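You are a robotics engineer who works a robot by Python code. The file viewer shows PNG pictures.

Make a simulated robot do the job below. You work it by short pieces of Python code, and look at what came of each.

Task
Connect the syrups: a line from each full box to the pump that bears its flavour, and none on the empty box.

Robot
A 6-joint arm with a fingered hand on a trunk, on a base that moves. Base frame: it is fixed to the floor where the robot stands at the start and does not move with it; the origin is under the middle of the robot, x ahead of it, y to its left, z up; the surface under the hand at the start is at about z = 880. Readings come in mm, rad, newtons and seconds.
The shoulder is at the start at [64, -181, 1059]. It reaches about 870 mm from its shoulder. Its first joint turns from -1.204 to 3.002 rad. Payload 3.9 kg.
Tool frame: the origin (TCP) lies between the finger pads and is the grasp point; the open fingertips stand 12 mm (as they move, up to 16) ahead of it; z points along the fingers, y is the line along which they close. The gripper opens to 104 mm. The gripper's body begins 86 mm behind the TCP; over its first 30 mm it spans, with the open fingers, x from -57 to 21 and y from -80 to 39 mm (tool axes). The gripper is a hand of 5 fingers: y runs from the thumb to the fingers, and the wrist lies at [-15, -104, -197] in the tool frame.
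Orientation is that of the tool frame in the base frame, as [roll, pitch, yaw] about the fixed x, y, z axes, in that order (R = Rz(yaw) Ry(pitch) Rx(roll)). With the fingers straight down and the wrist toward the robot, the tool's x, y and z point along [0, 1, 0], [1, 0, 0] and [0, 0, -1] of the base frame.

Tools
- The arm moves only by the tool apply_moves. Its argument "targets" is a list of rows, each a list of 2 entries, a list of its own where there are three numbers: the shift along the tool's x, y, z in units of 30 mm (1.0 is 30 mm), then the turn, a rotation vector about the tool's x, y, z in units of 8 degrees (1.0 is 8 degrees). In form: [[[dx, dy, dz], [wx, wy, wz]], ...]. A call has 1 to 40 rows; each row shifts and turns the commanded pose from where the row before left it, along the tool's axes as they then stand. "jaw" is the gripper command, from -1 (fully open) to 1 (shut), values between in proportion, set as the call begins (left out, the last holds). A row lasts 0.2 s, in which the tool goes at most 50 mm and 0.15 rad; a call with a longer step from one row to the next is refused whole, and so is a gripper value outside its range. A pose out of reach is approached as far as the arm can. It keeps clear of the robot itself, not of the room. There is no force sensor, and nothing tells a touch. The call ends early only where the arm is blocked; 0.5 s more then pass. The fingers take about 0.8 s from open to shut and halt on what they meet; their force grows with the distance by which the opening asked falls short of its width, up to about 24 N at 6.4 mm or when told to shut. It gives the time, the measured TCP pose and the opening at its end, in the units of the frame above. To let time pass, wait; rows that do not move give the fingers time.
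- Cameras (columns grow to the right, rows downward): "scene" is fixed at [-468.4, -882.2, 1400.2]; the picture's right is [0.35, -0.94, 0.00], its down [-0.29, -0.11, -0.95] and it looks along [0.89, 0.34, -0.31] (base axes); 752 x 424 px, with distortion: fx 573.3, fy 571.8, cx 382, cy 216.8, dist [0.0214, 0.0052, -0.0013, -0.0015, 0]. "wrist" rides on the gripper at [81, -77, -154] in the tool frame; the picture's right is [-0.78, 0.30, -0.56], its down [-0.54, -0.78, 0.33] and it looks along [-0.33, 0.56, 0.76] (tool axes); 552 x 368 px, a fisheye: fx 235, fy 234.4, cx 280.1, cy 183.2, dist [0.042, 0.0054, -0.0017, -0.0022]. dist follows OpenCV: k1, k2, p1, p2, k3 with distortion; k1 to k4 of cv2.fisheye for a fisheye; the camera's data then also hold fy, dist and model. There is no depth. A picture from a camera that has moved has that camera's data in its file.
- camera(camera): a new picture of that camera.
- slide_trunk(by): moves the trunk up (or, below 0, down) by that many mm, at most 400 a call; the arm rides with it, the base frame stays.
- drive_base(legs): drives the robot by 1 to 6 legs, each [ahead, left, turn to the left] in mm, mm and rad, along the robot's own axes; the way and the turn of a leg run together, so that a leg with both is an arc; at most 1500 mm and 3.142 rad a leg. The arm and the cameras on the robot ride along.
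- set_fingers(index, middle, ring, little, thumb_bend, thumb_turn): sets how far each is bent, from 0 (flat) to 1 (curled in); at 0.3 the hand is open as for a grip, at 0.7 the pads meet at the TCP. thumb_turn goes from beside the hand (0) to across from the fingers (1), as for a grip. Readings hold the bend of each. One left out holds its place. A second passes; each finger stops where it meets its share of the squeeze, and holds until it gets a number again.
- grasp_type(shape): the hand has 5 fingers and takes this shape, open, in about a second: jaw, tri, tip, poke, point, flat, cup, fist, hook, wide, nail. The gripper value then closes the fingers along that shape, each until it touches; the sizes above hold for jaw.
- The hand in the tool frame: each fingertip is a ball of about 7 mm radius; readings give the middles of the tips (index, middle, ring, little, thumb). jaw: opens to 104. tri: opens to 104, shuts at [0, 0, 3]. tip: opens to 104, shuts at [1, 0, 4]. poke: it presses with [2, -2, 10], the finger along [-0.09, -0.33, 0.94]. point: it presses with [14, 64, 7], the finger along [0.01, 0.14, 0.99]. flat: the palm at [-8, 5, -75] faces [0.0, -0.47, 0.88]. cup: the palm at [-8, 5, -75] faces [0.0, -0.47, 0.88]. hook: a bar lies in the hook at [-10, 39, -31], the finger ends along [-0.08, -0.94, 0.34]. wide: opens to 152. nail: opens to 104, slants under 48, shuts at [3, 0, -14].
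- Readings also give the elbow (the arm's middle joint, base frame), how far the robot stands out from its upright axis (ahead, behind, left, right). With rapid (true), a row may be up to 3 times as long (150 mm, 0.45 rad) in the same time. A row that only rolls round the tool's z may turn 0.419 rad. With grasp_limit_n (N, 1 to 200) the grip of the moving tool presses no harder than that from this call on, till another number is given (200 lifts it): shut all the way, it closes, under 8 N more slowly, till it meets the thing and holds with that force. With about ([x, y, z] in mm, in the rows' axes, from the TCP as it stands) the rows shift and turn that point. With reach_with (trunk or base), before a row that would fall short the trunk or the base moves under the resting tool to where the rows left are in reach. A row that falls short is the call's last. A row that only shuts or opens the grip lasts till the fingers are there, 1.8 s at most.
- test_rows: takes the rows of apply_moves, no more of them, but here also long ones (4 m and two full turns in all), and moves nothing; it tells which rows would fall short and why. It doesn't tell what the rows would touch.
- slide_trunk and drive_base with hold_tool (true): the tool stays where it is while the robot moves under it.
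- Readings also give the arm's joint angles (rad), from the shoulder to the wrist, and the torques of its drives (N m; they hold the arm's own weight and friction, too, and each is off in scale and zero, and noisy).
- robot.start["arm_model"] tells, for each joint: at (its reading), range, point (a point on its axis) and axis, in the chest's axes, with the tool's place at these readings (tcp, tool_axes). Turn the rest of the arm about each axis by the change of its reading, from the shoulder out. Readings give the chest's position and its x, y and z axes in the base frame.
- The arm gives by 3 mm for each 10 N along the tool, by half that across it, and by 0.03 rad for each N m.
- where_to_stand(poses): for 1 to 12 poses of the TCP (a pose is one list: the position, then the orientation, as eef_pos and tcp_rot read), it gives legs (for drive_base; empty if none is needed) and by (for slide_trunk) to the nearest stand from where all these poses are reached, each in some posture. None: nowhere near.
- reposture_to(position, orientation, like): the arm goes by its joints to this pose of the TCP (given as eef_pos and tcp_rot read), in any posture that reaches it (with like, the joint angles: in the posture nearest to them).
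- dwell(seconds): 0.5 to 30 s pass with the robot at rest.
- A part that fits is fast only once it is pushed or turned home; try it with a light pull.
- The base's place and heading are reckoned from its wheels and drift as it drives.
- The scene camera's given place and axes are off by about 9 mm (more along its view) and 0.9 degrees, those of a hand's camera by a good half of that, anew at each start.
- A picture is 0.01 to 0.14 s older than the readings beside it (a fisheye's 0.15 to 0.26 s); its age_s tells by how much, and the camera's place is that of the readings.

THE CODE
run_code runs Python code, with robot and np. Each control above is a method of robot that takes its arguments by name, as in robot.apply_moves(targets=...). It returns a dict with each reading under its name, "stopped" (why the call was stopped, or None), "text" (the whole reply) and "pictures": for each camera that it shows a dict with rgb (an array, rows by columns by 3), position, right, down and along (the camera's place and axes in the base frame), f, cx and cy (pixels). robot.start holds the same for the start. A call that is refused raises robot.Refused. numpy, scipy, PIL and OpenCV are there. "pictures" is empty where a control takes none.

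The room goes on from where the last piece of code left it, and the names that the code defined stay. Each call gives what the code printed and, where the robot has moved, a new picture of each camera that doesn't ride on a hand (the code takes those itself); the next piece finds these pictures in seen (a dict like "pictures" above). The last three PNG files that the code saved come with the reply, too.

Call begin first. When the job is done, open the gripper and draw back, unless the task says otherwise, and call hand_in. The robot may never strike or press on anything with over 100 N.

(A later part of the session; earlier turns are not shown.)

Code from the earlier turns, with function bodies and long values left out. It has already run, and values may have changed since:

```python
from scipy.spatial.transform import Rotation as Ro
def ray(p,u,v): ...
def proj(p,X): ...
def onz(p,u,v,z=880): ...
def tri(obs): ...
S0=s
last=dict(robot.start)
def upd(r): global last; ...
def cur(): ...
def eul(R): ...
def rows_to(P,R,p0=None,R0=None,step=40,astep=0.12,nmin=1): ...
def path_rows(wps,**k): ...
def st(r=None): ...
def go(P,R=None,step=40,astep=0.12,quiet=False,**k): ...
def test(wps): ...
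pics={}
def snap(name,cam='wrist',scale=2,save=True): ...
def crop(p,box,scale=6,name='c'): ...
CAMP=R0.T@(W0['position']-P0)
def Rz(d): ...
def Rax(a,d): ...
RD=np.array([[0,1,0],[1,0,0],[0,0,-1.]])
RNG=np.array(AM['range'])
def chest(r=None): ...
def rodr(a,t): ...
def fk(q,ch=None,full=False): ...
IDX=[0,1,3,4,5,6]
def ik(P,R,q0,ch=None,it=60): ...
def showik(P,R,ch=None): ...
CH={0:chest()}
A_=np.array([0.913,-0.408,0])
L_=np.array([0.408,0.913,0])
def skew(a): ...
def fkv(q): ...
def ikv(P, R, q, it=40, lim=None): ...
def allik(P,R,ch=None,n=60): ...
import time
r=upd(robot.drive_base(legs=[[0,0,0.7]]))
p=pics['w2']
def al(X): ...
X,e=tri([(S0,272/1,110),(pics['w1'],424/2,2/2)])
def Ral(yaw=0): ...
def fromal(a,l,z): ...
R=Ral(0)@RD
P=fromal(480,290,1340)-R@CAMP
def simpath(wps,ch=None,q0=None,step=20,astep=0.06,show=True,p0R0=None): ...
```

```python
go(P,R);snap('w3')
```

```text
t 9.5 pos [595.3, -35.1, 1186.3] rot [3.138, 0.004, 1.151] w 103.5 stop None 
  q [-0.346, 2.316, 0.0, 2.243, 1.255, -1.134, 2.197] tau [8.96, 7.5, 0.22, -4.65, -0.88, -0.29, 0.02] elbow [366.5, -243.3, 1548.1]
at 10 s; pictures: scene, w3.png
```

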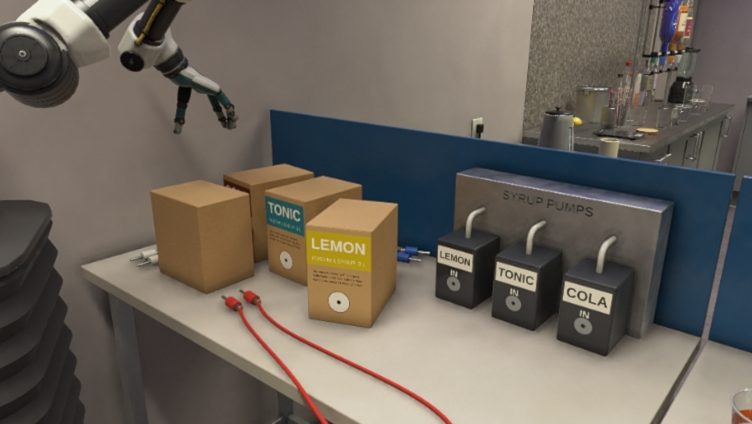

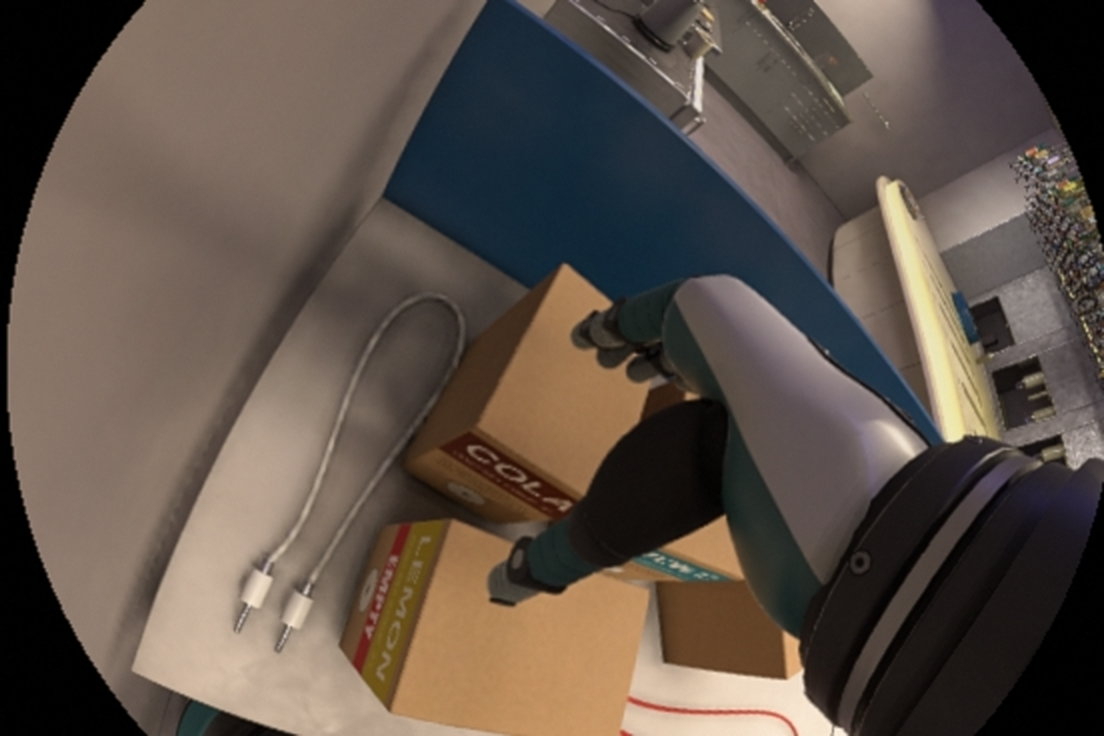

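```python
TH=-19.0
A_=Rz(TH)@np.array([1,0,0.]);L_=Rz(TH)@np.array([0,1,0.])
def Ral(yaw=0): return Rz(TH+yaw)
def tilt(th): return Rax([0,1,0],-th)   # tool-frame rotation
for camal in ([780,200,1420],[800,100,1420],[800,0,1420]):
  for yaw in (0,-30):
    for pit in (0,20):
      R=Ral(yaw)@RD@Rax([1,0,0],-pit);P=fromal(*camal)-R@CAMP
      print(camal,yaw,pit,al(P),R[:,2].round(2));simpath([(P,R)])
```

```text
[780, 200, 1420] 0 0 [ 856.8  117.3 1267.3] [ 0.  0. -1.]
 wp [ 848.3 -168.  1267.3] [-0.88  2.43  0.    0.82  2.24 -0.82  0.8 ] elbow [ 429.9 -154.8 1483.1]
[780, 200, 1420] 0 20 [ 904.3  117.3 1302.8] [ 0.3 -0.1 -0.9]
 wp [ 893.3 -183.5 1302.8] [-0.77  2.32  0.    1.05  1.46 -0.61  1.39] elbow [ 421.6 -196.3 1487.3]
[780, 200, 1420] -30 0 [ 805.1   90.  1267.3] [ 0.  0. -1.]
 wp [ 790.6 -177.  1267.3] [-0.68  2.4   0.    1.2   1.83 -1.11  1.6 ] elbow [ 407.8 -182.4 1517.8]
[780, 200, 1420] -30 20 [ 846.3   66.2 1302.8] [ 0.2 -0.3 -0.9]
 wp [ 821.8 -212.9 1302.8] [-0.66  2.34  0.    1.28  1.36 -1.15  1.84] elbow [ 408.1 -200.3 1510.7]
[800, 100, 1420] 0 0 [ 876.8   17.3 1267.3] [ 0.  0. -1.]
 wp [ 834.6 -269.1 1267.3] [-0.7   2.22  0.    0.88  2.07 -0.82  0.7 ] elbow [ 416.2 -227.8 1479.8]
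[800, 100, 1420] 0 20 [ 924.3   17.3 1302.8] [ 0.3 -0.1 -0.9]
 wp [ 879.6 -284.6 1302.8] [-0.57  2.09  0.    1.07  1.33 -0.62  1.21] elbow [ 403.2 -270.6 1468.6]
[800, 100, 1420] -30 0 [ 825.1  -10.  1267.3] [ 0.  0. -1.]
 wp [ 776.9 -278.1 1267.3] [-0.43  2.12  0.    1.27  1.54 -1.2   1.52] elbow [ 389.  -277.4 1489.8]
[800, 100, 1420] -30 20 [ 866.3  -33.8 1302.8] [ 0.2 -0.3 -0.9]
 wp [ 808.1 -314.  1302.8] [-0.41  2.04  0.    1.32  1.07 -1.23  1.7 ] elbow [ 387.7 -294.3 1472.6]
[800, 0, 1420] 0 0 [ 876.8  -82.7 1267.3] [ 0.  0. -1.]
 FAIL at [ 678.  -166.5 1218.7] err 0.021 jump 0.08 [ 0.17  1.49  0.    1.94  0.91 -1.67  1.38]
[800, 0, 1420] 0 20 [ 924.3  -82.7 1302.8] [ 0.3 -0.1 -0.9]
 FAIL at [ 693.8 -169.7 1231.9] err 0.02 jump 0.08 [ 0.18  1.44  0.    1.95  0.74 -1.66  1.36]
[800, 0, 1420] -30 0 [ 825.1 -110.  1267.3] [ 0.  0. -1.]
 FAIL at [ 658.1 -177.2 1220.4] err 0.013 jump 0.24 [ 0.29  1.32  0.    1.96  0.76 -1.96  1.47]
[800, 0, 1420] -30 20 [ 866.3 -133.8 1302.8] [ 0.2 -0.3 -0.9]
 FAIL at [ 677.2 -204.8 1239.2] err 0.054 jump 0.14 [ 0.38  1.18  0.    1.92  0.46 -2.01  1.28]
at 10 s; pictures: none, as the robot has not moved
```

```python
R=Ral(-30)@RD;P=fromal(780,200,1420)-R@CAMP
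go(P,R);snap('w4')
R=Ral(-30)@RD;P=fromal(840,60,1400)-R@CAMP
if simpath([(P,R)])[0]:
    go(P,R);snap('w5')
```

```text
t 12.2 pos [788.9, -177.8, 1267.6] rot [-3.137, 0.003, 0.719] w 103.5 stop None 
  q [-0.653, 2.4, 0.0, 1.223, 1.82, -1.121, 1.613] tau [12.11, 7.83, -0.31, -7.59, -1.14, -0.04, 0.01] elbow [402.3, -186.9, 1520.5]
 wp [ 801.7 -328.9 1247.3] [-0.6   2.11  0.    1.03  1.66 -1.07  1.35] elbow [ 406.3 -264.3 1469.1]
t 13.7 pos [801.5, -327.6, 1248.3] rot [-3.14, -0.004, 0.712] w 103.5 stop None 
  q [-0.565, 2.107, 0.0, 1.063, 1.632, -1.094, 1.377] tau [8.65, 11.47, 0.07, -6.02, -1.26, 0.06, 0.08] elbow [403.5, -269.1, 1472.2]
at 14 s; pictures: scene, w4.png, w5.png
```

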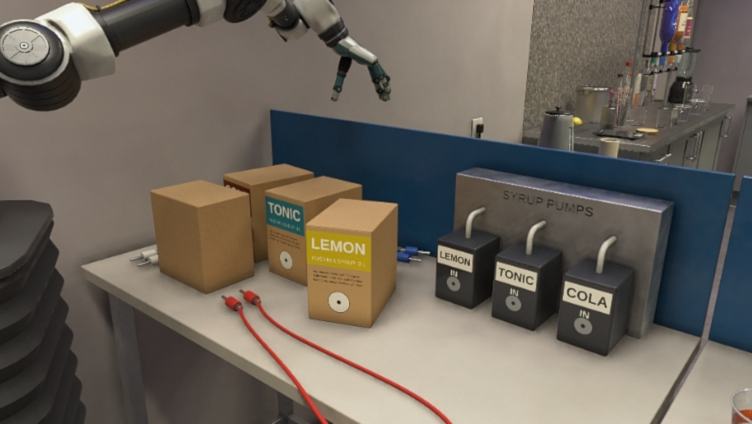

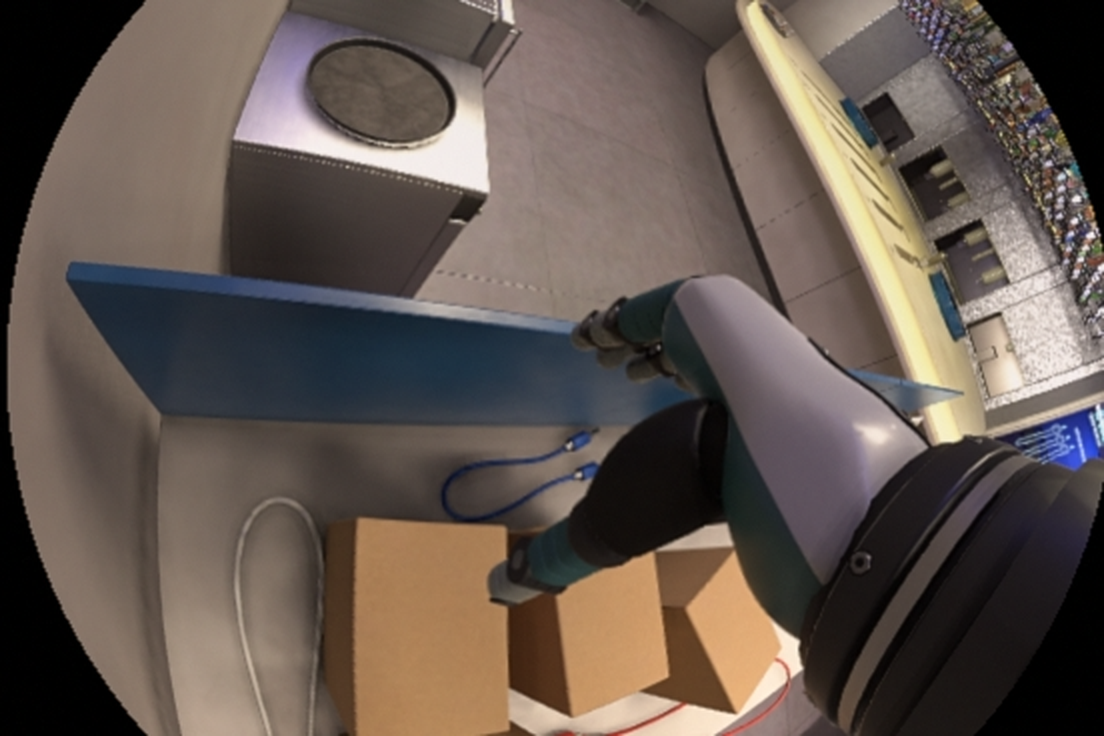

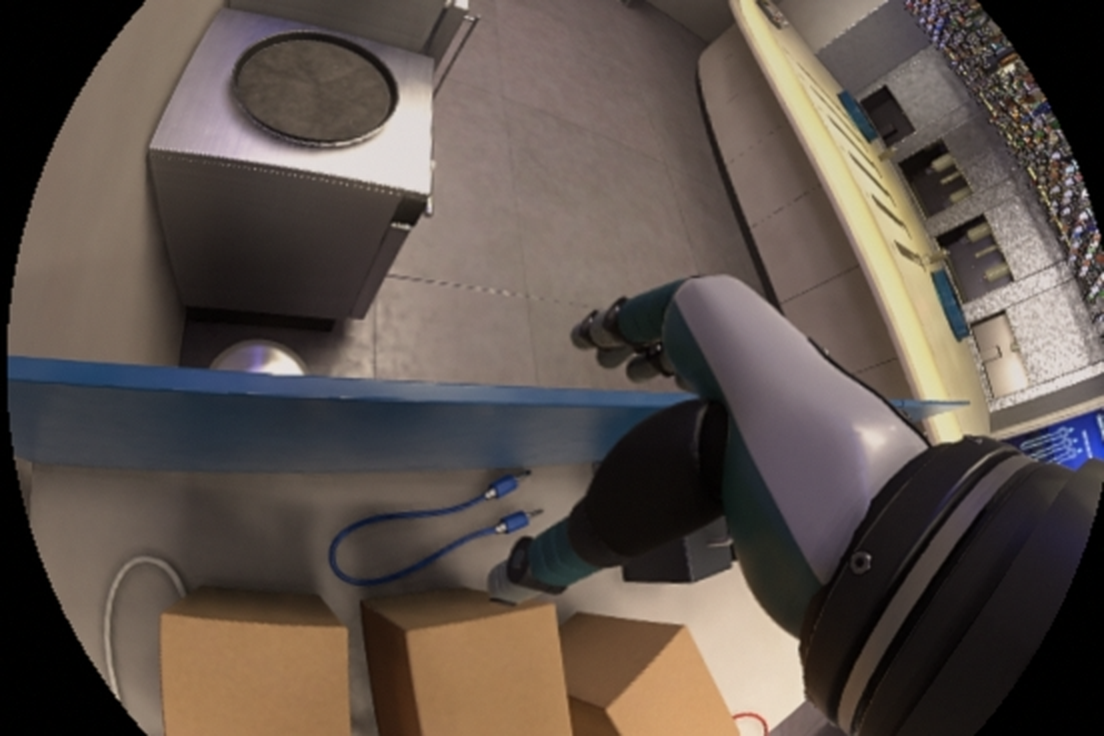

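```python
def poly(name,pp,z=884):
    X=np.array([onz(pics[name],u/2,v/2,z) for u,v in pp]);print(name,'len',np.linalg.norm(np.diff(X,axis=0),axis=1).sum());return X
Xb=poly('w5',[(486,496),(465,507),(440,513),(410,515),(380,517),(355,525),(338,538),(331,555),(334,570),(345,579),(365,583),(390,578),(420,565),(450,547),(475,535),(497,529)])
print(np.array([al(x) for x in Xb]))
Xw=poly('w3',[(268,565),(295,532),(315,490),(335,430),(355,375),(380,330),(405,304),(430,296),(452,305),(463,325),(458,360),(435,400),(400,445),(365,490),(335,540),(312,582)])
print(np.array([al(x) for x in Xw]))
Xr=poly('w1',[(309,428),(318,465),(345,525),(380,590),(410,650),(440,690),(470,718),(500,730),(528,725),(541,705),(538,675),(515,638),(470,590),(420,542),(375,495),(345,450),(333,412)])
print(np.array([al(x) for x in Xr]))
for n,a in [('blue1 tip',(531,472)),('b1 front',(514,481)),('b1 back',(494,491)),('b1 end',(486,496)),('blue2 tip',(542,511)),('b2 f',(526,518)),('b2 b',(505,526)),('b2 end',(497,529))]:
    print(n,al(onz(pics['w5'],a[0]/2,a[1]/2,890)))
for n,a in [('part',(300,474)),('part',(590,462)),('part',(30,462))]:
    print(n,al(onz(pics['w5'],a[0]/2,a[1]/2,880)))
for n,a in [('w tip',(238,632)),('f',(250,603)),('b',(261,573)),('e',(268,563)),('w tip',(279,651)),('f',(290,625)),('b',(302,594)),('e',(310,583))]:
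    print(n,al(onz(pics['w3'],a[0]/2,a[1]/2,890)))
for n,a in [('lemon in',(907,568)),('tonic in',(1026,607)),('cola in',(1166,652))]:
    print(n,al(onz(S0,a[0]/2,a[1]/2,925)),al(onz(S0,a[0]/2,a[1]/2,935)))
for X in [[559.9,-612,880],[540,-690,880],[521,-734,880],[496,-813,880],[476,-855,880],[450,-936,880],[533.2,-281.9,926],[393.4,-471.6,923],[392.3,-411,881],[399,-532,880]]:print(al(X))
```

```text
w5 len 426.39900029611
[[ 874.8 -188.9  884. ]
 [ 863.6 -160.2  884. ]
 [ 858.7 -128.5  884. ]
 [ 858.7  -92.8  884. ]
 [ 858.3  -58.6  884. ]
 [ 851.   -30.6  884. ]
 [ 838.2  -11.3  884. ]
 [ 820.9   -2.5  884. ]
 [ 805.1   -4.3  884. ]
 [ 794.9  -14.9  884. ]
 [ 788.9  -35.7  884. ]
 [ 791.7  -63.4  884. ]
 [ 802.4  -98.6  884. ]
 [ 818.9 -136.3  884. ]
 [ 829.6 -168.9  884. ]
 [ 833.8 -198.4  884. ]]
w3 len 718.9603055800427
[[483.2 240.7 884. ]
 [520.1 229.1 884. ]
 [563.  226.9 884. ]
 [623.4 232.6 884. ]
 [683.6 238.4 884. ]
 [742.2 236.8 884. ]
 [785.9 225.9 884. ]
 [812.1 204.8 884. ]
 [816.7 176.9 884. ]
 [800.1 155.1 884. ]
 [756.2 144.6 884. ]
 [700.  151.5 884. ]
 [638.6 167.8 884. ]
 [582.7 183.4 884. ]
 [527.8 192.6 884. ]
 [484.1 198.9 884. ]]
w1 len 1143.511561480319
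[[ 436.7 -146.2  884. ]
 [ 413.3 -191.2  884. ]
 [ 386.  -272.4  884. ]
 [ 357.6 -365.1  884. ]
 [ 324.1 -450.4  884. ]
 [ 307.  -521.1  884. ]
 [ 300.4 -584.9  884. ]
 [ 311.3 -637.1  884. ]
 [ 341.8 -672.6  884. ]
 [ 379.  -671.2  884. ]
 [ 413.5 -635.3  884. ]
 [ 435.2 -565.1  884. ]
 [ 444.1 -461.5  884. ]
 [ 443.9 -360.8  884. ]
 [ 444.1 -271.6  884. ]
 [ 455.  -199.9  884. ]
 [ 477.  -150.   884. ]]
blue1 tip [ 900.4 -252.4  890. ]
b1 front [ 890.3 -226.3  890. ]
b1 back [ 879.7 -197.3  890. ]
b1 end [ 874.4 -186.   890. ]
blue2 tip [ 849.5 -261.1  890. ]
b2 f [ 843.1 -236.8  890. ]
b2 b [ 836.3 -206.5  890. ]
b2 end [ 833.9 -195.4  890. ]
part [906.4  25.4 880. ]
part [ 910.1 -357.2  880. ]
part [905.6 320.1 880. ]
w tip [418.6 245.2 890. ]
f [446.4 243.8 890. ]
b [474.5 243.9 890. ]
e [485.  241.4 890. ]
w tip [415.8 207.  890. ]
f [441.2 205.2 890. ]
b [471.  204.3 890. ]
e [482.9 200.9 890. ]
lemon in [ 725.1 -438.7  925. ] [ 706.6 -450.3  935. ]
tonic in [ 723.  -568.2  925. ] [ 704.6 -577.   935. ]
cola in [ 722.5 -697.8  925. ] [ 704.  -703.9  935. ]
[ 728.6 -396.4  880. ]
[ 735.2 -476.6  880. ]
[ 731.6 -524.4  880. ]
[ 733.7 -607.2  880. ]
[ 728.4 -653.4  880. ]
[ 730.2 -738.5  880. ]
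[595.9 -92.9 926. ]
[ 525.5 -317.8  923. ]
[ 504.7 -260.9  881. ]
[ 550.5 -373.1  880. ]
at 14 s; pictures: none, as the robot has not moved
```

```python
BASEOF={'S0':None,'W0':0,'w1':0,'w2':1,'w3':1,'w4':1,'w5':1}
R=Ral(0)@RD;P=np.array([590,-60,1250.])
ok,_=simpath([(np.array([750,-160,1260.]),Ral(-15)@RD),(P,R)])
if ok:
    go([750,-160,1260.],Ral(-15)@RD);go(P,R)
    r=upd(robot.drive_base(legs=[[0,0,-0.6]]));st();print(r['robot x, y, heading'])
    snap('w6');BASEOF['w6']=2
```

```text
wp [ 750. -160. 1260.] [-0.39  2.23  0.    1.57  1.51 -1.1   1.62] elbow [ 381.6 -260.4 1520.8]
 wp [ 590.  -60. 1250.] [-0.07  2.14  0.    2.26  1.31 -1.3   1.91] elbow [ 345.2 -313.1 1522.6]
t 15.1 pos [749.0, -158.6, 1259.2] rot [3.133, 0.006, 0.973] w 103.5 stop None 
  q [-0.393, 2.231, 0.0, 1.585, 1.501, -1.114, 1.639] tau [9.22, 9.44, 0.04, -6.08, -1.11, -0.04, 0.02] elbow [378.2, -259.4, 1525.0]
t 17.5 pos [589.4, -65.1, 1251.7] rot [-3.136, -0.009, 1.24] w 103.5 stop None 
  q [-0.049, 2.121, 0.0, 2.264, 1.316, -1.325, 1.888] tau [7.14, 8.52, -0.3, -4.45, -1.23, -0.13, -0.01] elbow [342.4, -316.8, 1518.4]
t 19.4 pos [445.2, -390.0, 1254.1] rot [-3.137, -0.01, 0.629] w 103.5 stop None 
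  q [-0.049, 2.124, 0.0, 2.262, 1.319, -1.319, 1.89] tau [6.38, 8.52, -0.22, -4.45, -1.26, -0.19, 0.03] elbow [99.5, -455.8, 1519.8]
[3.2, -1.6, 0.101]
at 19 s; pictures: scene, w6.png
```

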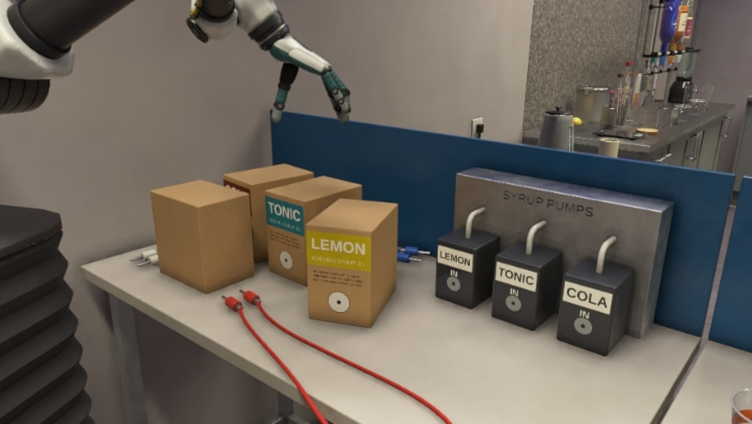

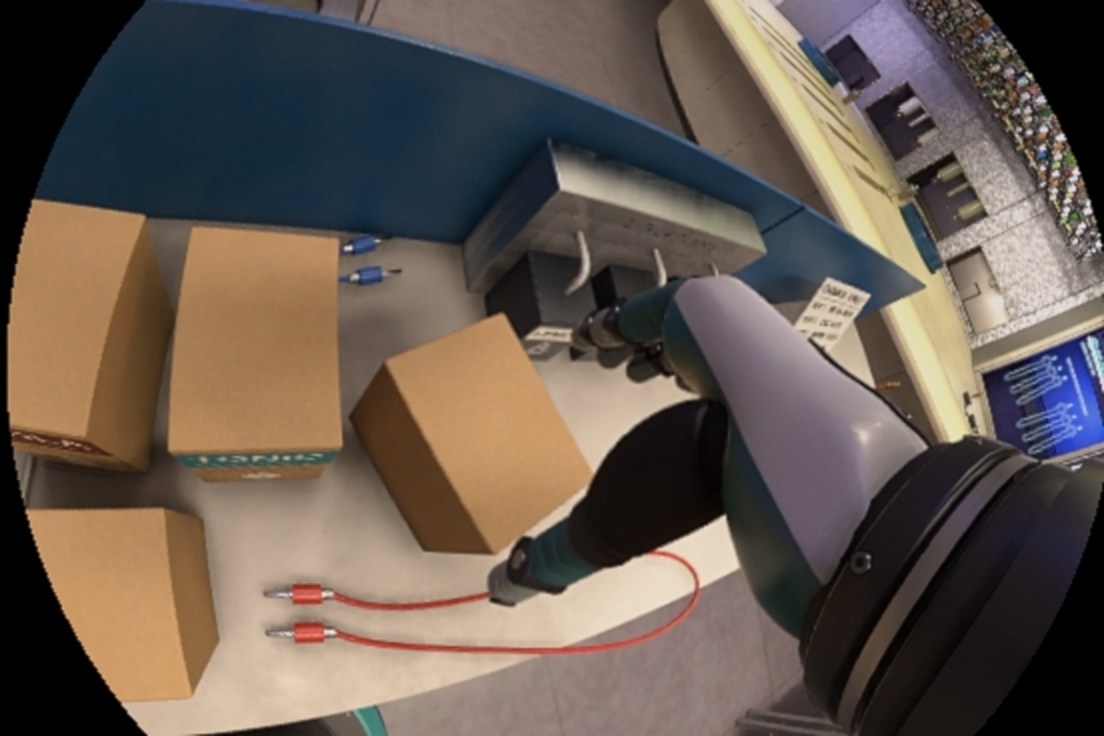

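```python
RAL=Rz(TH)
def al(X): return np.array(X,float)@RAL
def fromal(a,l=None,z=None):
    v=np.array(a if l is None else [a,l,z],float);return RAL@v
for n,a in [('tonic',(194,226)),('tonic',(339,238)),('tonic',(342,449)),('tonic',(168,450)),('lemon',(384,361)),('lemon',(502,312)),('lemon',(594,474)),('lemon',(493,555))]:
    print(n,al(onz(pics['w6'],a[0]/2,a[1]/2,1070)))
for n,a,b in [('plate fl',(912,345),(561,189)),('plate bl',(950,335),(551,141)),('plate fr',(1327,418),(766,250)),('pump top fl',(876,478),(524,336))]:
    X,e=tri([(S0,a[0]/2,a[1]/2),(pics['w6'],b[0]/2,b[1]/2)]);print(n,al(X),e)
# obstacles: centre(a,l,z), half sizes, yaw(deg in al frame)
def OB(a0,a1,l0,l1,z0,z1,yaw=0): return (np.array([(a0+a1)/2,(l0+l1)/2,(z0+z1)/2]),np.array([(a1-a0)/2,(l1-l0)/2,(z1-z0)/2]),yaw)
def BOX(a,l,yaw): return (np.array([a,l,975.]),np.array([85,60,95.]),yaw)
OBS={'table':OB(335,907,-2000,324,840,880),'part':OB(907,930,-2000,324,800,1185),'wall':OB(-1000,2000,335,500,0,3000),
 'cola':BOX(693,90,-5),'tonic':BOX(683,-92,0),'lemon':BOX(606,-286,22),'empty':BOX(487,67,90),
 'pumps':OB(730,825,-739,-396,880,1012),'tubes':OB(765,825,-710,-425,880,1075),'plate':OB(820,885,-775,-360,880,1135)}
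def sdist(X,obs=None):
    # X (...,3) in base frame -> dict of distances
    Y=X@RAL;out={}
    for k,(c,h,y) in (obs or OBS).items():
        d=np.abs((Y-c)@Rz(y))-h
        out[k]=np.linalg.norm(np.maximum(d,0),axis=-1)+np.minimum(d.max(-1),0)
    return out
HS=np.array([[-15,-104,-197,58],[-15,-72,-157,45],[-17,-40,-118,42],[-17,-5,-90,42],[-17,20,-68,40],[82,-77,-153,25],[50,-77,-155,22],[0,-35,-70,24]],float)
def spheres(q,cp,cR):
    # q (n,7); cp (n,3); cR(n,3,3)
    p,R,pts,axs=fkv(q)
    S=[];rad=[]
    for t in (0.3,0.65,1.0): S.append(pts[:,1]*(1-t)+pts[:,3]*t);rad.append(70)
    S.append(pts[:,4]);rad.append(58)
    for t in (0.33,0.66,1.0): S.append(pts[:,4]*(1-t)+pts[:,5]*t);rad.append(58)
    for h in HS: S.append(p+R@h[:3]);rad.append(h[3])
    S=np.stack(S,1);S=np.einsum('nij,nkj->nki',cR,S)+cp[:,None]
    return S,np.array(rad)
def clearance(q,cp,cR,obs=None,arm_only=False):
    S,rad=spheres(q,cp,cR)
    if arm_only:S=S[:,:8];rad=rad[:8]
    d=sdist(S,obs);return {k:(v-rad).min(1) for k,v in d.items()}
ZS=[1065.9,1220.4,1345.3]
fx_=np.polyfit(ZS,[24.3,-18.5,-31.1],2);fp_=np.polyfit(ZS,[0.208,0.0477,0],2)
def chestof(b):
    # b (n,4): x,y,heading,chest z
    b=np.atleast_2d(b);Rh=Ro.from_euler('z',b[:,2:3]).as_matrix()
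    loc=np.stack([np.polyval(fx_,b[:,3]),np.full(len(b),-4.5),b[:,3]],1)
    cp=np.einsum('nij,nj->ni',Rh,loc);cp[:,:2]+=b[:,:2]
    return cp,Rh@Ro.from_euler('y',np.polyval(fp_,b[:,3:4])).as_matrix()
def interp(wps,step=25,astep=0.1):
    out=[(np.array(wps[0][0],float),wps[0][1])]
    for P,R in wps[1:]:
        p0,R0=out[-1];P=np.array(P,float);R=R0 if R is None else R
        rv=Ro.from_matrix(R0.T@R).as_rotvec();n=int(max(1,np.ceil(np.linalg.norm(P-p0)/step),np.ceil(np.linalg.norm(rv)/astep)))
        out+=[(p0+(P-p0)*i/n,R0@Ro.from_rotvec(rv*i/n).as_matrix()) for i in range(1,n+1)]
    return out
def quality(q):
    p,Rm,pts,axs=fkv(q)
    J=np.concatenate([np.cross(axs,p[:,None]-pts)/300,axs],2).transpose(0,2,1)[:,:,IDX]
    s=np.linalg.svd(J,compute_uv=False)[:,-1]
    m=np.minimum(q-RNG[:,0],RNG[:,1]-q)[:,IDX].min(1)
    return s,m
def plan(wps,B=None,n=4000,obs=None,top=8,seed=0,q0=None,arange=(-250,15),lrange=(-750,0),hr=(-1.3,1.3),zr=(1120,1345),filt=None,show=True):
    rs=np.random.RandomState(seed)
    if B is None:
        ab=np.stack([rs.uniform(*arange,n),rs.uniform(*lrange,n),np.zeros(n)],1)@RAL.T
        B=np.stack([ab[:,0],ab[:,1],rs.uniform(*hr,n),rs.uniform(*zr,n)],1)
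    else:
        B=np.atleast_2d(B);B=np.repeat(B,max(1,n//len(B)),0);n=len(B)
    cp,cR=chestof(B);ps=interp(wps)
    q=rs.uniform(RNG[:,0],RNG[:,1],(n,7)) if q0 is None else np.tile(np.array(q0,float),(n,1))
    sm=np.full(n,9.);mm=np.full(n,9.);cl=np.full(n,999.);qs=None
    for i,(P,R) in enumerate(ps):
        qq,e=ikv(np.einsum('nji,nj->ni',cR,P-cp),cR.transpose(0,2,1)@R,q,it=25 if i==0 else 5)
        ok=e<5e-3
        if i: ok&=np.abs(qq-q).max(1)<0.6
        else:
            qs=qq.copy()
            if filt: ok&=filt(qq)
        B,cp,cR,q,sm,mm,cl,qs=[x[ok] for x in (B,cp,cR,qq,sm,mm,cl,qs)]
        if not len(B):
            if show:print('none at step',i,'of',len(ps),al(P))
            return []
        s,m=quality(q);sm=np.minimum(sm,s);mm=np.minimum(mm,m)
        cl=np.minimum(cl,np.min(list(clearance(q,cp,cR,obs,True).values()),0))
    sc=np.minimum.reduce([sm/0.2,mm/0.35,cl/60])+0.1*(sm/0.2+np.minimum(mm,0.6)/0.35)
    o=np.argsort(-sc);res=[]
    for i in o:
        if any(np.abs(B[i]-r[0]).max()<1e-6 and np.abs(qs[i]-r[1]).max()<0.1 for r in res):continue
        res.append((B[i],qs[i],q[i],sc[i]))
        if show:print('a,l',al([B[i,0],B[i,1],0])[:2],'h %.2f z %.0f | sc %.2f s %.2f m %.2f cl %.0f'%(B[i,2],B[i,3],sc[i],sm[i],mm[i],cl[i]),np.array2string(qs[i][IDX],precision=2),np.array2string(q[i][IDX],precision=2))
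        if len(res)>=top:break
    return res
def curB(): return np.array([*last['robot x, y, heading'],last['chest position'][2]])
def RG(yaw,th=25,roll=0):
    # tool frame for a plug pointing along yaw (deg, table frame), hand tilted back by th, rolled about plug axis
    return Ral(yaw)@Rax([1,0,0],roll)@np.array([[1,0,0],[0,-1,0],[0,0,-1.]])@Rax([0,1,0],th)
print(al(RG(0).T).round(2).tolist())
t=time.time()
plan([(fromal(620,-566,1000),RG(0)),(fromal(660,-566,922),None),(fromal(715,-566,922),None)]);print(time.time()-t)
```

```text
tonic [ 767.3  -55.9 1070. ]
tonic [ 764.1 -176.1 1070. ]
tonic [ 589.2 -169.4 1070. ]
tonic [ 595.2  -48.7 1070. ]
lemon [ 654.7 -207.9 1070. ]
lemon [ 701.5 -321.  1070. ]
lemon [ 544.1 -384.1 1070. ]
lemon [ 496.  -270.8 1070. ]
plate fl [ 814.6 -378.3 1124.7] [0.9, 0.9]
plate bl [ 882.7 -382.4 1124. ] [1.7, 1.7]
plate fr [ 815.3 -771.4 1124.4] [0.7, 0.7]
pump top fl [ 717.  -393.9 1003.6] [11.3, 11.3]
[[0.91, -0.0, 0.42], [-0.0, -1.0, 0.0], [0.42, 0.0, -0.91]]
a,l [ -17.4 -578.1] h 0.69 z 1155 | sc 0.79 s 0.24 m 0.34 cl 34 [-0.22  2.13  1.73 -1.65  1.67 -0.17] [-0.65  2.22  1.32 -1.53  1.32 -0.32]
a,l [  -2.9 -530.4] h 0.58 z 1148 | sc 0.78 s 0.24 m 0.31 cl 34 [-0.18  2.16  1.81 -1.65  1.65 -0.18] [-0.6   2.25  1.42 -1.56  1.3  -0.31]
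a,l [ -96.4 -372.5] h 0.41 z 1161 | sc 0.75 s 0.21 m 0.25 cl 34 [-0.26  2.04  1.47 -1.82  1.44 -0.6 ] [-0.9   2.27  0.92 -1.35  1.02 -0.78]
a,l [-136.9 -437.9] h 0.53 z 1140 | sc 0.73 s 0.19 m 0.21 cl 34 [-0.26  2.07  1.32 -1.76  1.48 -0.65] [-0.94  2.25  0.72 -1.24  1.1  -0.89]
a,l [ -47.4 -381.9] h 0.05 z 1269 | sc 0.72 s 0.19 m 0.21 cl 34 [ 0.66  0.15  1.38 -0.64 -1.8   1.8 ] [ 0.95  0.16  0.59 -0.65 -1.35  2.08]
a,l [  -5.3 -547. ] h 0.54 z 1146 | sc 0.70 s 0.33 m 0.17 cl 34 [-0.31  2.36  1.75 -1.49  1.48 -0.18] [-0.69  2.39  1.36 -1.43  1.23 -0.33]
a,l [ -27.8 -399.5] h 0.32 z 1131 | sc 0.69 s 0.31 m 0.17 cl 34 [-0.21  2.27  1.72 -1.66  1.43 -0.44] [-0.67  2.39  1.29 -1.47  1.11 -0.55]
a,l [ -19.  -342.4] h -0.03 z 1255 | sc 0.68 s 0.27 m 0.19 cl 29 [ 0.64  0.12  1.49 -0.65 -1.82  1.7 ] [ 0.86  0.13  0.82 -0.63 -1.43  1.95]
1.421299934387207
at 19 s; pictures: none, as the robot has not moved
```

```python
print(curB())
for a,l,z in [(450,-150,1130),(450,-300,1130),(450,-450,1100),(550,-500,1100),(550,-600,1050)]:
  for yaw in (0,20):
    print(a,l,z,yaw);plan([(fromal(a,l,z),RG(yaw))],B=curB(),n=100,top=4)
```

```text
[   3.2   -1.6    0.1 1345.9]
450 -150 1130 0
none at step 0 of 1 [ 450. -150. 1130.]
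450 -150 1130 20
none at step 0 of 1 [ 450. -150. 1130.]
450 -300 1130 0
none at step 0 of 1 [ 450. -300. 1130.]
450 -300 1130 20
none at step 0 of 1 [ 450. -300. 1130.]
450 -450 1100 0
none at step 0 of 1 [ 450. -450. 1100.]
450 -450 1100 20
none at step 0 of 1 [ 450. -450. 1100.]
550 -500 1100 0
none at step 0 of 1 [ 550. -500. 1100.]
550 -500 1100 20
none at step 0 of 1 [ 550. -500. 1100.]
550 -600 1050 0
none at step 0 of 1 [ 550. -600. 1050.]
550 -600 1050 20
none at step 0 of 1 [ 550. -600. 1050.]
at 19 s; pictures: none, as the robot has not moved
```

```python
print('view');plan([(fromal(450,-450,1120),RG(0)),(fromal(450,-600,1050),RG(0)),(fromal(600,-600,1000),RG(0))],n=8000,top=4)
print('lemon box');plan([(fromal(440,-355,1000),RG(22)),(fromal(460,-347,922),None),(fromal(508,-328,922),None)],n=8000,top=4)
print('tonic box');plan([(fromal(500,-110,1000),RG(0)),(fromal(520,-110,922),None),(fromal(578,-110,922),None)],n=8000,top=4,obs={k:v for k,v in OBS.items() if k!='empty'})
print('cola box');plan([(fromal(500,100,1000),RG(-5)),(fromal(530,100,922),None),(fromal(590,100,922),None)],n=8000,top=4,obs={k:v for k,v in OBS.items() if k!='empty'})
print('empty');plan([(fromal(487,67,1120),Ral(0)@RD),(fromal(487,67,1035),None),(fromal(487,67,1100),None),(fromal(420,0,1100),None)],n=8000,top=4)
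print('red pick');plan([(fromal(440,-110,1000),RG(90)),(fromal(440,-110,890),None)],n=8000,top=4,obs={k:v for k,v in OBS.items() if k!='empty'})
```

```text
view
a,l [  0.2 -79.4] h -0.58 z 1322 | sc 0.66 s 0.23 m 0.17 cl 103 [ 0.57 -0.23  1.84 -0.77 -1.76  1.13] [ 0.93  0.08  0.71 -0.51 -1.1   1.53]
a,l [-29.7 -51.6] h -0.50 z 1313 | sc 0.65 s 0.11 m 0.19 cl 108 [ 0.63 -0.03  1.78 -0.62 -1.82  1.22] [ 1.09  0.18  0.41 -0.5  -0.97  1.58]
a,l [-113.8 -272.7] h -0.18 z 1318 | sc 0.59 s 0.25 m 0.15 cl 108 [ 0.67 -0.25  1.63 -0.99 -1.86  1.48] [ 0.89  0.15  0.77 -0.59 -1.33  1.82]
a,l [-196.8 -134.6] h 0.06 z 1125 | sc 0.57 s 0.10 m 0.17 cl 108 [-0.09  2.4   1.45 -1.49  1.33 -0.96] [-0.99  2.31  0.38 -0.89  0.97 -1.59]
lemon box
a,l [-146.6  -77.5] h -0.08 z 1340 | sc 1.51 s 0.41 m 0.49 cl 70 [ 0.24  0.3   1.76 -0.29 -1.52  1.53] [ 0.41  0.18  1.27 -0.43 -1.21  1.61]
a,l [-128.6  -51.7] h -0.17 z 1327 | sc 1.51 s 0.41 m 0.48 cl 70 [ 0.27  0.26  1.79 -0.29 -1.53  1.43] [ 0.42  0.14  1.32 -0.43 -1.21  1.52]
a,l [-167.5  -17.9] h -0.03 z 1340 | sc 1.49 s 0.34 m 0.55 cl 70 [ 0.16  0.58  1.72 -0.05 -1.45  1.67] [ 0.4   0.37  1.21 -0.26 -1.15  1.63]
a,l [-171.7  -35.1] h -0.16 z 1298 | sc 1.49 s 0.39 m 0.47 cl 70 [ 0.42  0.32  1.66 -0.23 -1.53  1.41] [ 0.57  0.19  1.18 -0.38 -1.2   1.49]
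tonic box
a,l [-101.6 -262.1] h 0.95 z 1187 | sc 1.20 s 0.27 m 0.34 cl 64 [-0.4   2.14  1.66 -1.51  1.67  0.04] [-0.74  2.17  1.34 -1.46  1.4  -0.11]
a,l [ -34.9 -188.8] h 0.82 z 1168 | sc 1.13 s 0.24 m 0.32 cl 64 [-0.25  2.2   1.98 -1.48  1.69  0.2 ] [-0.53  2.16  1.72 -1.58  1.49  0.08]
a,l [ -18.8 -161.3] h 0.78 z 1197 | sc 1.05 s 0.22 m 0.30 cl 64 [-0.35  2.21  2.05 -1.51  1.61  0.29] [-0.64  2.19  1.77 -1.6   1.4   0.16]
a,l [-249.7 -185.2] h 0.89 z 1155 | sc 0.97 s 0.18 m 0.28 cl 64 [-0.24  1.96  1.26 -1.79  1.69 -0.46] [-0.87  2.11  0.78 -1.35  1.29 -0.65]
cola box
a,l [  3.3 -34.5] h 1.00 z 1201 | sc 0.96 s 0.21 m 0.27 cl 65 [-0.35  2.09  1.97 -1.42  1.73  0.44] [-0.6   2.03  1.66 -1.55  1.55  0.24]
a,l [ -11.5 -113. ] h 1.03 z 1217 | sc 0.72 s 0.33 m 0.18 cl 65 [-0.63  2.39  1.7  -1.18  1.49  0.3 ] [-0.91  2.31  1.38 -1.22  1.36  0.11]
a,l [ -54.8 -121.2] h 0.99 z 1168 | sc 0.69 s 0.32 m 0.17 cl 65 [-0.51  2.4   1.58 -1.19  1.6   0.13] [-0.8   2.33  1.26 -1.21  1.44 -0.06]
a,l [ -26.7 -208.6] h 1.18 z 1205 | sc 0.66 s 0.29 m 0.17 cl 65 [-0.68  2.33  1.43 -1.13  1.59  0.18] [-0.99  2.28  1.09 -1.1   1.44 -0.04]
empty
a,l [-214.9 -125.4] h 0.25 z 1323 | sc 1.06 s 0.28 m 0.29 cl 110 [ 1.09 -0.11  0.91 -0.43 -1.47  0.59] [ 0.79 -0.1   1.47 -0.44 -1.69  0.46]
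a,l [-107.  -386.2] h 1.26 z 1157 | sc 1.05 s 0.23 m 0.30 cl 110 [-0.22  2.27  1.17 -1.44  1.36 -1.77] [ 0.13  2.08  1.63 -1.7   1.62 -1.51]
a,l [-169.9 -242.1] h 0.48 z 1333 | sc 1.01 s 0.27 m 0.28 cl 110 [ 1.07 -0.08  0.9  -0.51 -1.52  0.77] [ 0.76 -0.11  1.46 -0.56 -1.73  0.63]
a,l [  -9.  -307.9] h 1.20 z 1210 | sc 0.99 s 0.20 m 0.28 cl 110 [-0.13  2.28  1.7  -1.54  1.39 -1.35] [ 0.04  2.19  2.06 -1.6   1.55 -1.1 ]
red pick
a,l [-214.9 -125.4] h 0.25 z 1323 | sc 2.36 s 0.40 m 0.71 cl 120 [ 0.32  0.43  1.76  0.36 -1.3   0.81] [ 0.25  0.34  1.52  0.3  -1.    0.73]
a,l [-206.6 -432.4] h 0.83 z 1325 | sc 2.34 s 0.41 m 0.69 cl 118 [ 0.36  0.49  1.58  0.05 -1.31  1.29] [ 0.3   0.4   1.31 -0.06 -1.    1.33]
a,l [-209.8  -41.8] h 0.07 z 1307 | sc 2.24 s 0.42 m 0.65 cl 120 [ 0.42  0.39  1.72  0.46 -1.36  0.62] [ 0.33  0.32  1.5   0.42 -1.07  0.51]
a,l [-234.5 -228.4] h 0.39 z 1300 | sc 2.24 s 0.43 m 0.65 cl 118 [ 0.45  0.36  1.67  0.2  -1.36  0.88] [ 0.35  0.29  1.45  0.15 -1.05  0.85]
at 19 s; pictures: none, as the robot has not moved
```

```python
r=upd(robot.drive_base(legs=[[0,0,-0.7]]));st();print(r['robot x, y, heading']);snap('w7')
r=upd(robot.drive_base(legs=[[0,0,-1.0]]));st();print(r['robot x, y, heading']);snap('w8')
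```

```text
t 21.5 pos [88.4, -586.3, 1252.6] rot [-3.134, -0.011, -0.074] w 103.5 stop None 
  q [-0.049, 2.124, 0.0, 2.262, 1.319, -1.319, 1.89] tau [6.19, 8.21, 0.14, -4.15, -1.31, -0.17, 0.03] elbow [-218.4, -408.7, 1518.6]
[3.4, -1.1, -0.596]
t 24.3 pos [-452.5, -381.5, 1253.0] rot [-3.137, -0.011, -1.092] w 103.5 stop None 
  q [-0.049, 2.124, 0.0, 2.262, 1.319, -1.319, 1.89] tau [6.1, 8.55, -0.13, -4.07, -1.29, -0.15, 0.05] elbow [-462.5, -28.6, 1520.0]
[0.0, -2.0, -1.616]
at 24 s; pictures: scene, w7.png, w8.png
```

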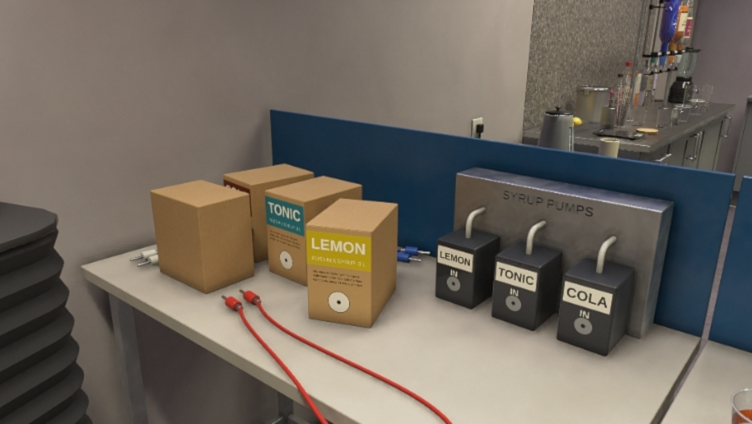

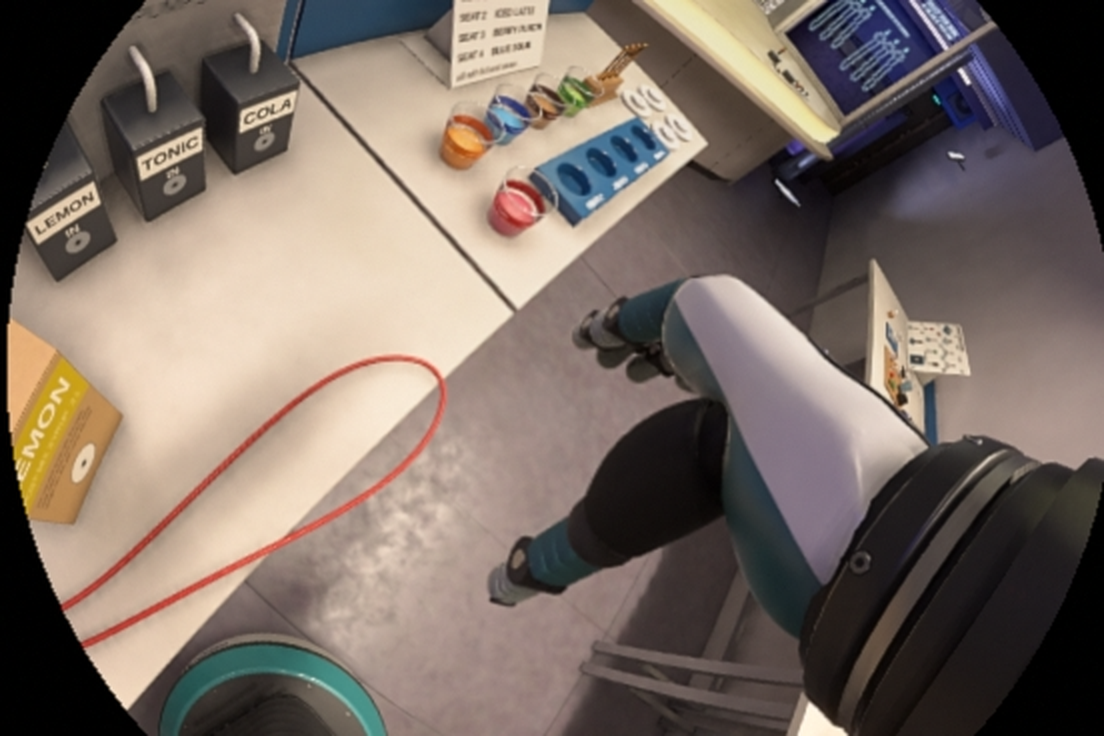

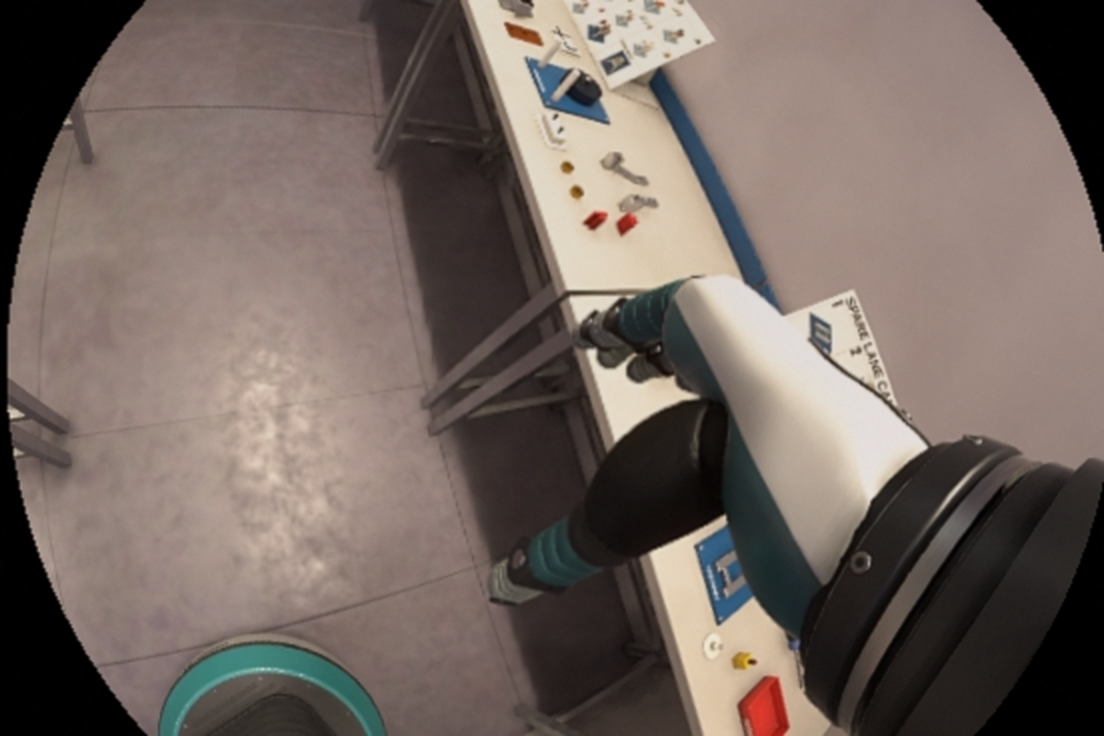

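```python
p=pics['w8']
for n,a,z in [('leg',(424,405),0),('leg',(432,434),0),('leg',(378,168),0),('leg',(520,712),0),('edge',(567,293),880),('edge',(700,730),880),('edge',(470,0),880),('myleg',(68,465),0),('myleg',(66,430),0)]:
    print(n,al(onz(p,a[0]/2,a[1]/2,z)))
p=pics['w7']
for n,a,z in [('edge',(516,312),880),('edge',(130,703),880),('back',(293,60),880),('cup',(508,225),880)]:
    print(n,al(onz(p,a[0]/2,a[1]/2,z)))
```

```text
leg [-741.6 -791.1    0. ]
leg [-740.  -693.6    0. ]
leg [ -786.2 -1756.3     0. ]
leg [-700.9  260.8    0. ]
edge [-680.1 -744.7  880. ]
edge [-642.7   -1.8  880. ]
edge [ -727.3 -1567.5   880. ]
myleg [ 346.6 -824.5    0. ]
myleg [ 341.1 -919.5    0. ]
edge [ 310.4 -865.2  880. ]
edge [ 333.6 -196.1  880. ]
back [ 876.2 -894.2  880. ]
cup [ 419.  -977.5  880. ]
at 24 s; pictures: none, as the robot has not moved
```

```python
def legs_to(B):
    x,y,h=curB()[:3];d=np.array(B[:2])-[x,y];c,s=np.cos(h),np.sin(h)
    dl=np.array([c*d[0]+s*d[1],-s*d[0]+c*d[1]]);return dl,B[2]-h
def drive_to(B,order='move_first',**k):
    x,y,h=curB()[:3];dl,dh=legs_to(B)
    if order=='move_first': legs=[[dl[0],dl[1],0],[0,0,dh]]
    else:
        c,s=np.cos(dh),np.sin(dh);legs=[[0,0,dh],[c*dl[0]+s*dl[1],-s*dl[0]+c*dl[1],0]]
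    legs=[[float(v) for v in l] for l in legs if np.hypot(l[0],l[1])>3 or abs(l[2])>0.01]
    if not legs:return
    r=upd(robot.drive_base(legs=legs,**k));st();print('base',al([*curB()[:2],0])[:2],curB()[2].round(3));return r
def Bal(a,l,h,z=1345): 
    v=fromal(a,l,0);return np.array([v[0],v[1],h,z])
drive_to(Bal(-170,-130,-0.1),'turn_first')
snap('w9')
for a,l,z in [(380,-350,1130),(400,-300,1100),(420,-400,1050)]:
    plan([(fromal(a,l,z),RG(20))],B=curB(),n=100,top=4)
```

```text
t 30.5 pos [156.9, -541.3, 1252.0] rot [-3.136, -0.01, 0.439] w 103.5 stop None 
  q [-0.051, 2.124, 0.0, 2.262, 1.319, -1.321, 1.888] tau [6.61, 8.73, -0.09, -3.88, -1.15, -0.13, 0.04] elbow [-197.3, -539.6, 1520.6]
base [-173.2 -131.9] -0.083
a,l [-173.2 -131.9] h -0.08 z 1346 | sc 0.55 s 0.36 m 0.12 cl 253 [ 0.47  0.09  1.97 -0.54 -1.89  1.28] [ 0.47  0.09  1.97 -0.54 -1.89  1.28]
a,l [-173.2 -131.9] h -0.08 z 1346 | sc 1.04 s 0.44 m 0.26 cl 247 [ 0.47 -0.08  1.82 -0.69 -1.75  1.32] [ 0.47 -0.08  1.82 -0.69 -1.75  1.32]
a,l [-173.2 -131.9] h -0.08 z 1346 | sc 1.34 s 0.40 m 0.36 cl 212 [ 0.35  0.27  1.78 -0.34 -1.64  1.48] [ 0.35  0.27  1.78 -0.34 -1.64  1.48]
a,l [-173.2 -131.9] h -0.08 z 1346 | sc 0.22 s 0.34 m 0.02 cl 212 [-0.93  2.48  2.    0.73 -0.88 -2.99] [-0.93  2.48  2.    0.73 -0.88 -2.99]
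at 31 s; pictures: scene, w9.png
```

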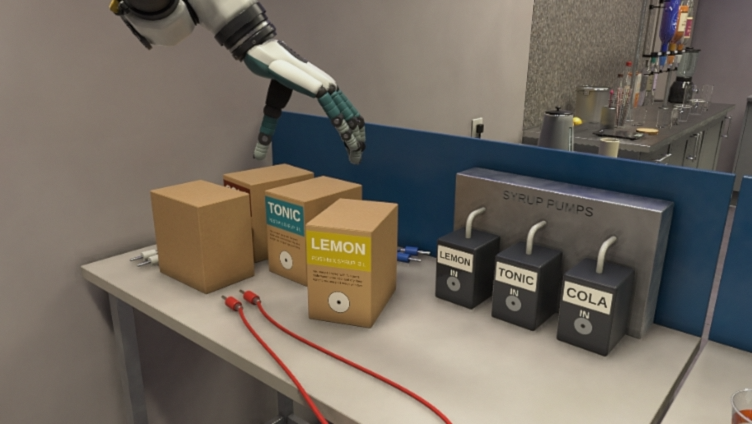

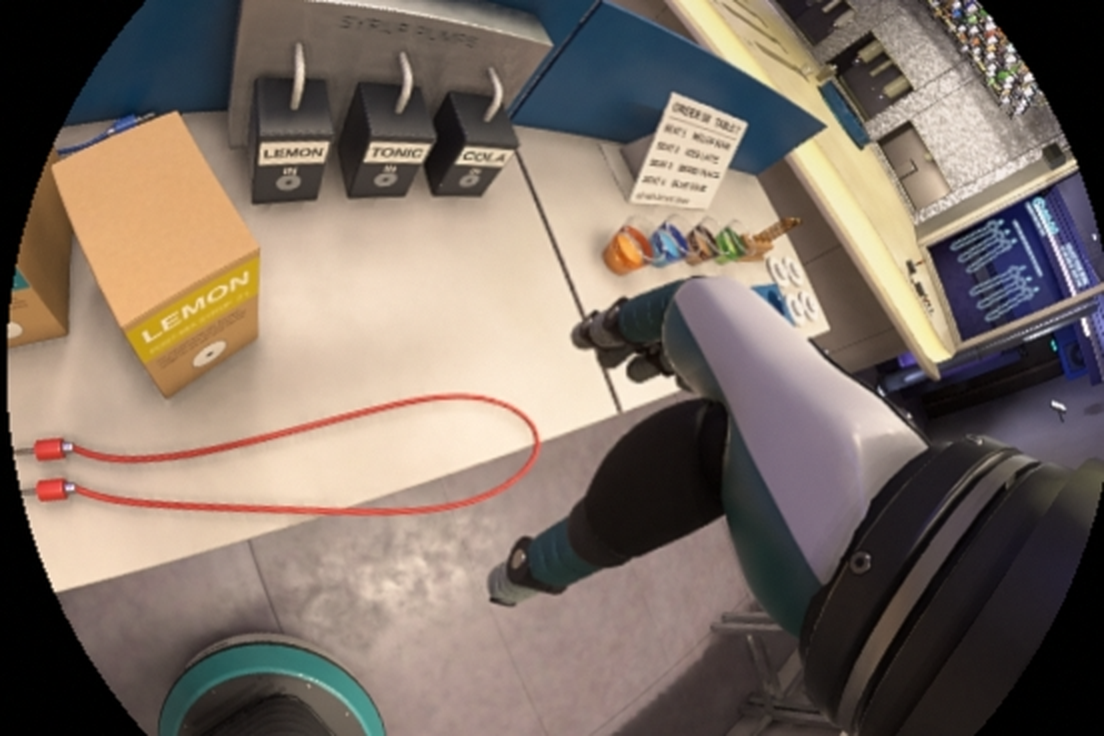

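```python
def jpath(q1,q0=None,n=30):
    q0=np.array(last['joint angles']) if q0 is None else q0
    q=q0+(np.array(q1)-q0)*np.linspace(0,1,n)[:,None];cp,cR=chest()
    c=clearance(q,np.tile(cp,(n,1)),np.tile(cR,(n,1,1)))
    T=al(fkv(q)[0]@cR.T+cp)
    print({k:int(v.min()) for k,v in c.items()},'tcp range',T.min(0),T.max(0))
P=fromal(400,-380,1200);R=RG(50,25)
res=plan([(P,R)],B=curB(),n=100,top=4)
qa=[r[1] for r in res if r[1][1]<1.2 and r[1][5]<0][0]
jpath(qa)
r=upd(robot.reposture_to(position=P.tolist(),orientation=eul(R),like=qa.tolist()));st()
snap('c0')
```

```text
a,l [-173.2 -131.9] h -0.08 z 1346 | sc 1.32 s 0.24 m 0.38 cl 351 [ 0.52  1.05  1.9  -2.4   1.62 -1.88] [ 0.52  1.05  1.9  -2.4   1.62 -1.88]
a,l [-173.2 -131.9] h -0.08 z 1346 | sc 1.12 s 0.24 m 0.32 cl 351 [-0.33  2.05  2.2   0.83 -0.86  2.33] [-0.33  2.05  2.2   0.83 -0.86  2.33]
a,l [-173.2 -131.9] h -0.08 z 1346 | sc 0.82 s 0.19 m 0.23 cl 351 [-0.36  2.33  1.83 -1.78  0.57 -1.19] [-0.36  2.33  1.83 -1.78  0.57 -1.19]
a,l [-173.2 -131.9] h -0.08 z 1346 | sc 0.47 s 0.20 m 0.12 cl 283 [ 0.51  0.6   2.11  0.31 -1.89  1.21] [ 0.51  0.6   2.11  0.31 -1.89  1.21]
{'table': 280, 'part': 482, 'wall': 618, 'cola': 501, 'tonic': 353, 'lemon': 209, 'empty': 395, 'pumps': 377, 'tubes': 375, 'plate': 406} tcp range [ 323.5 -478.7 1198.5] [ 402.3 -384.5 1255. ]
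t 32.6 pos [253.4, -490.3, 1200.7] rot [3.141, -0.436, 0.541] w 103.5 stop None 
  q [-0.325, 2.077, 0.0, 2.217, 0.834, -0.871, 2.349] tau [8.51, 7.81, -0.13, -2.54, -1.04, -0.16, -0.01] elbow [-157.6, -549.4, 1491.2]
at 33 s; pictures: scene, c0.png
```

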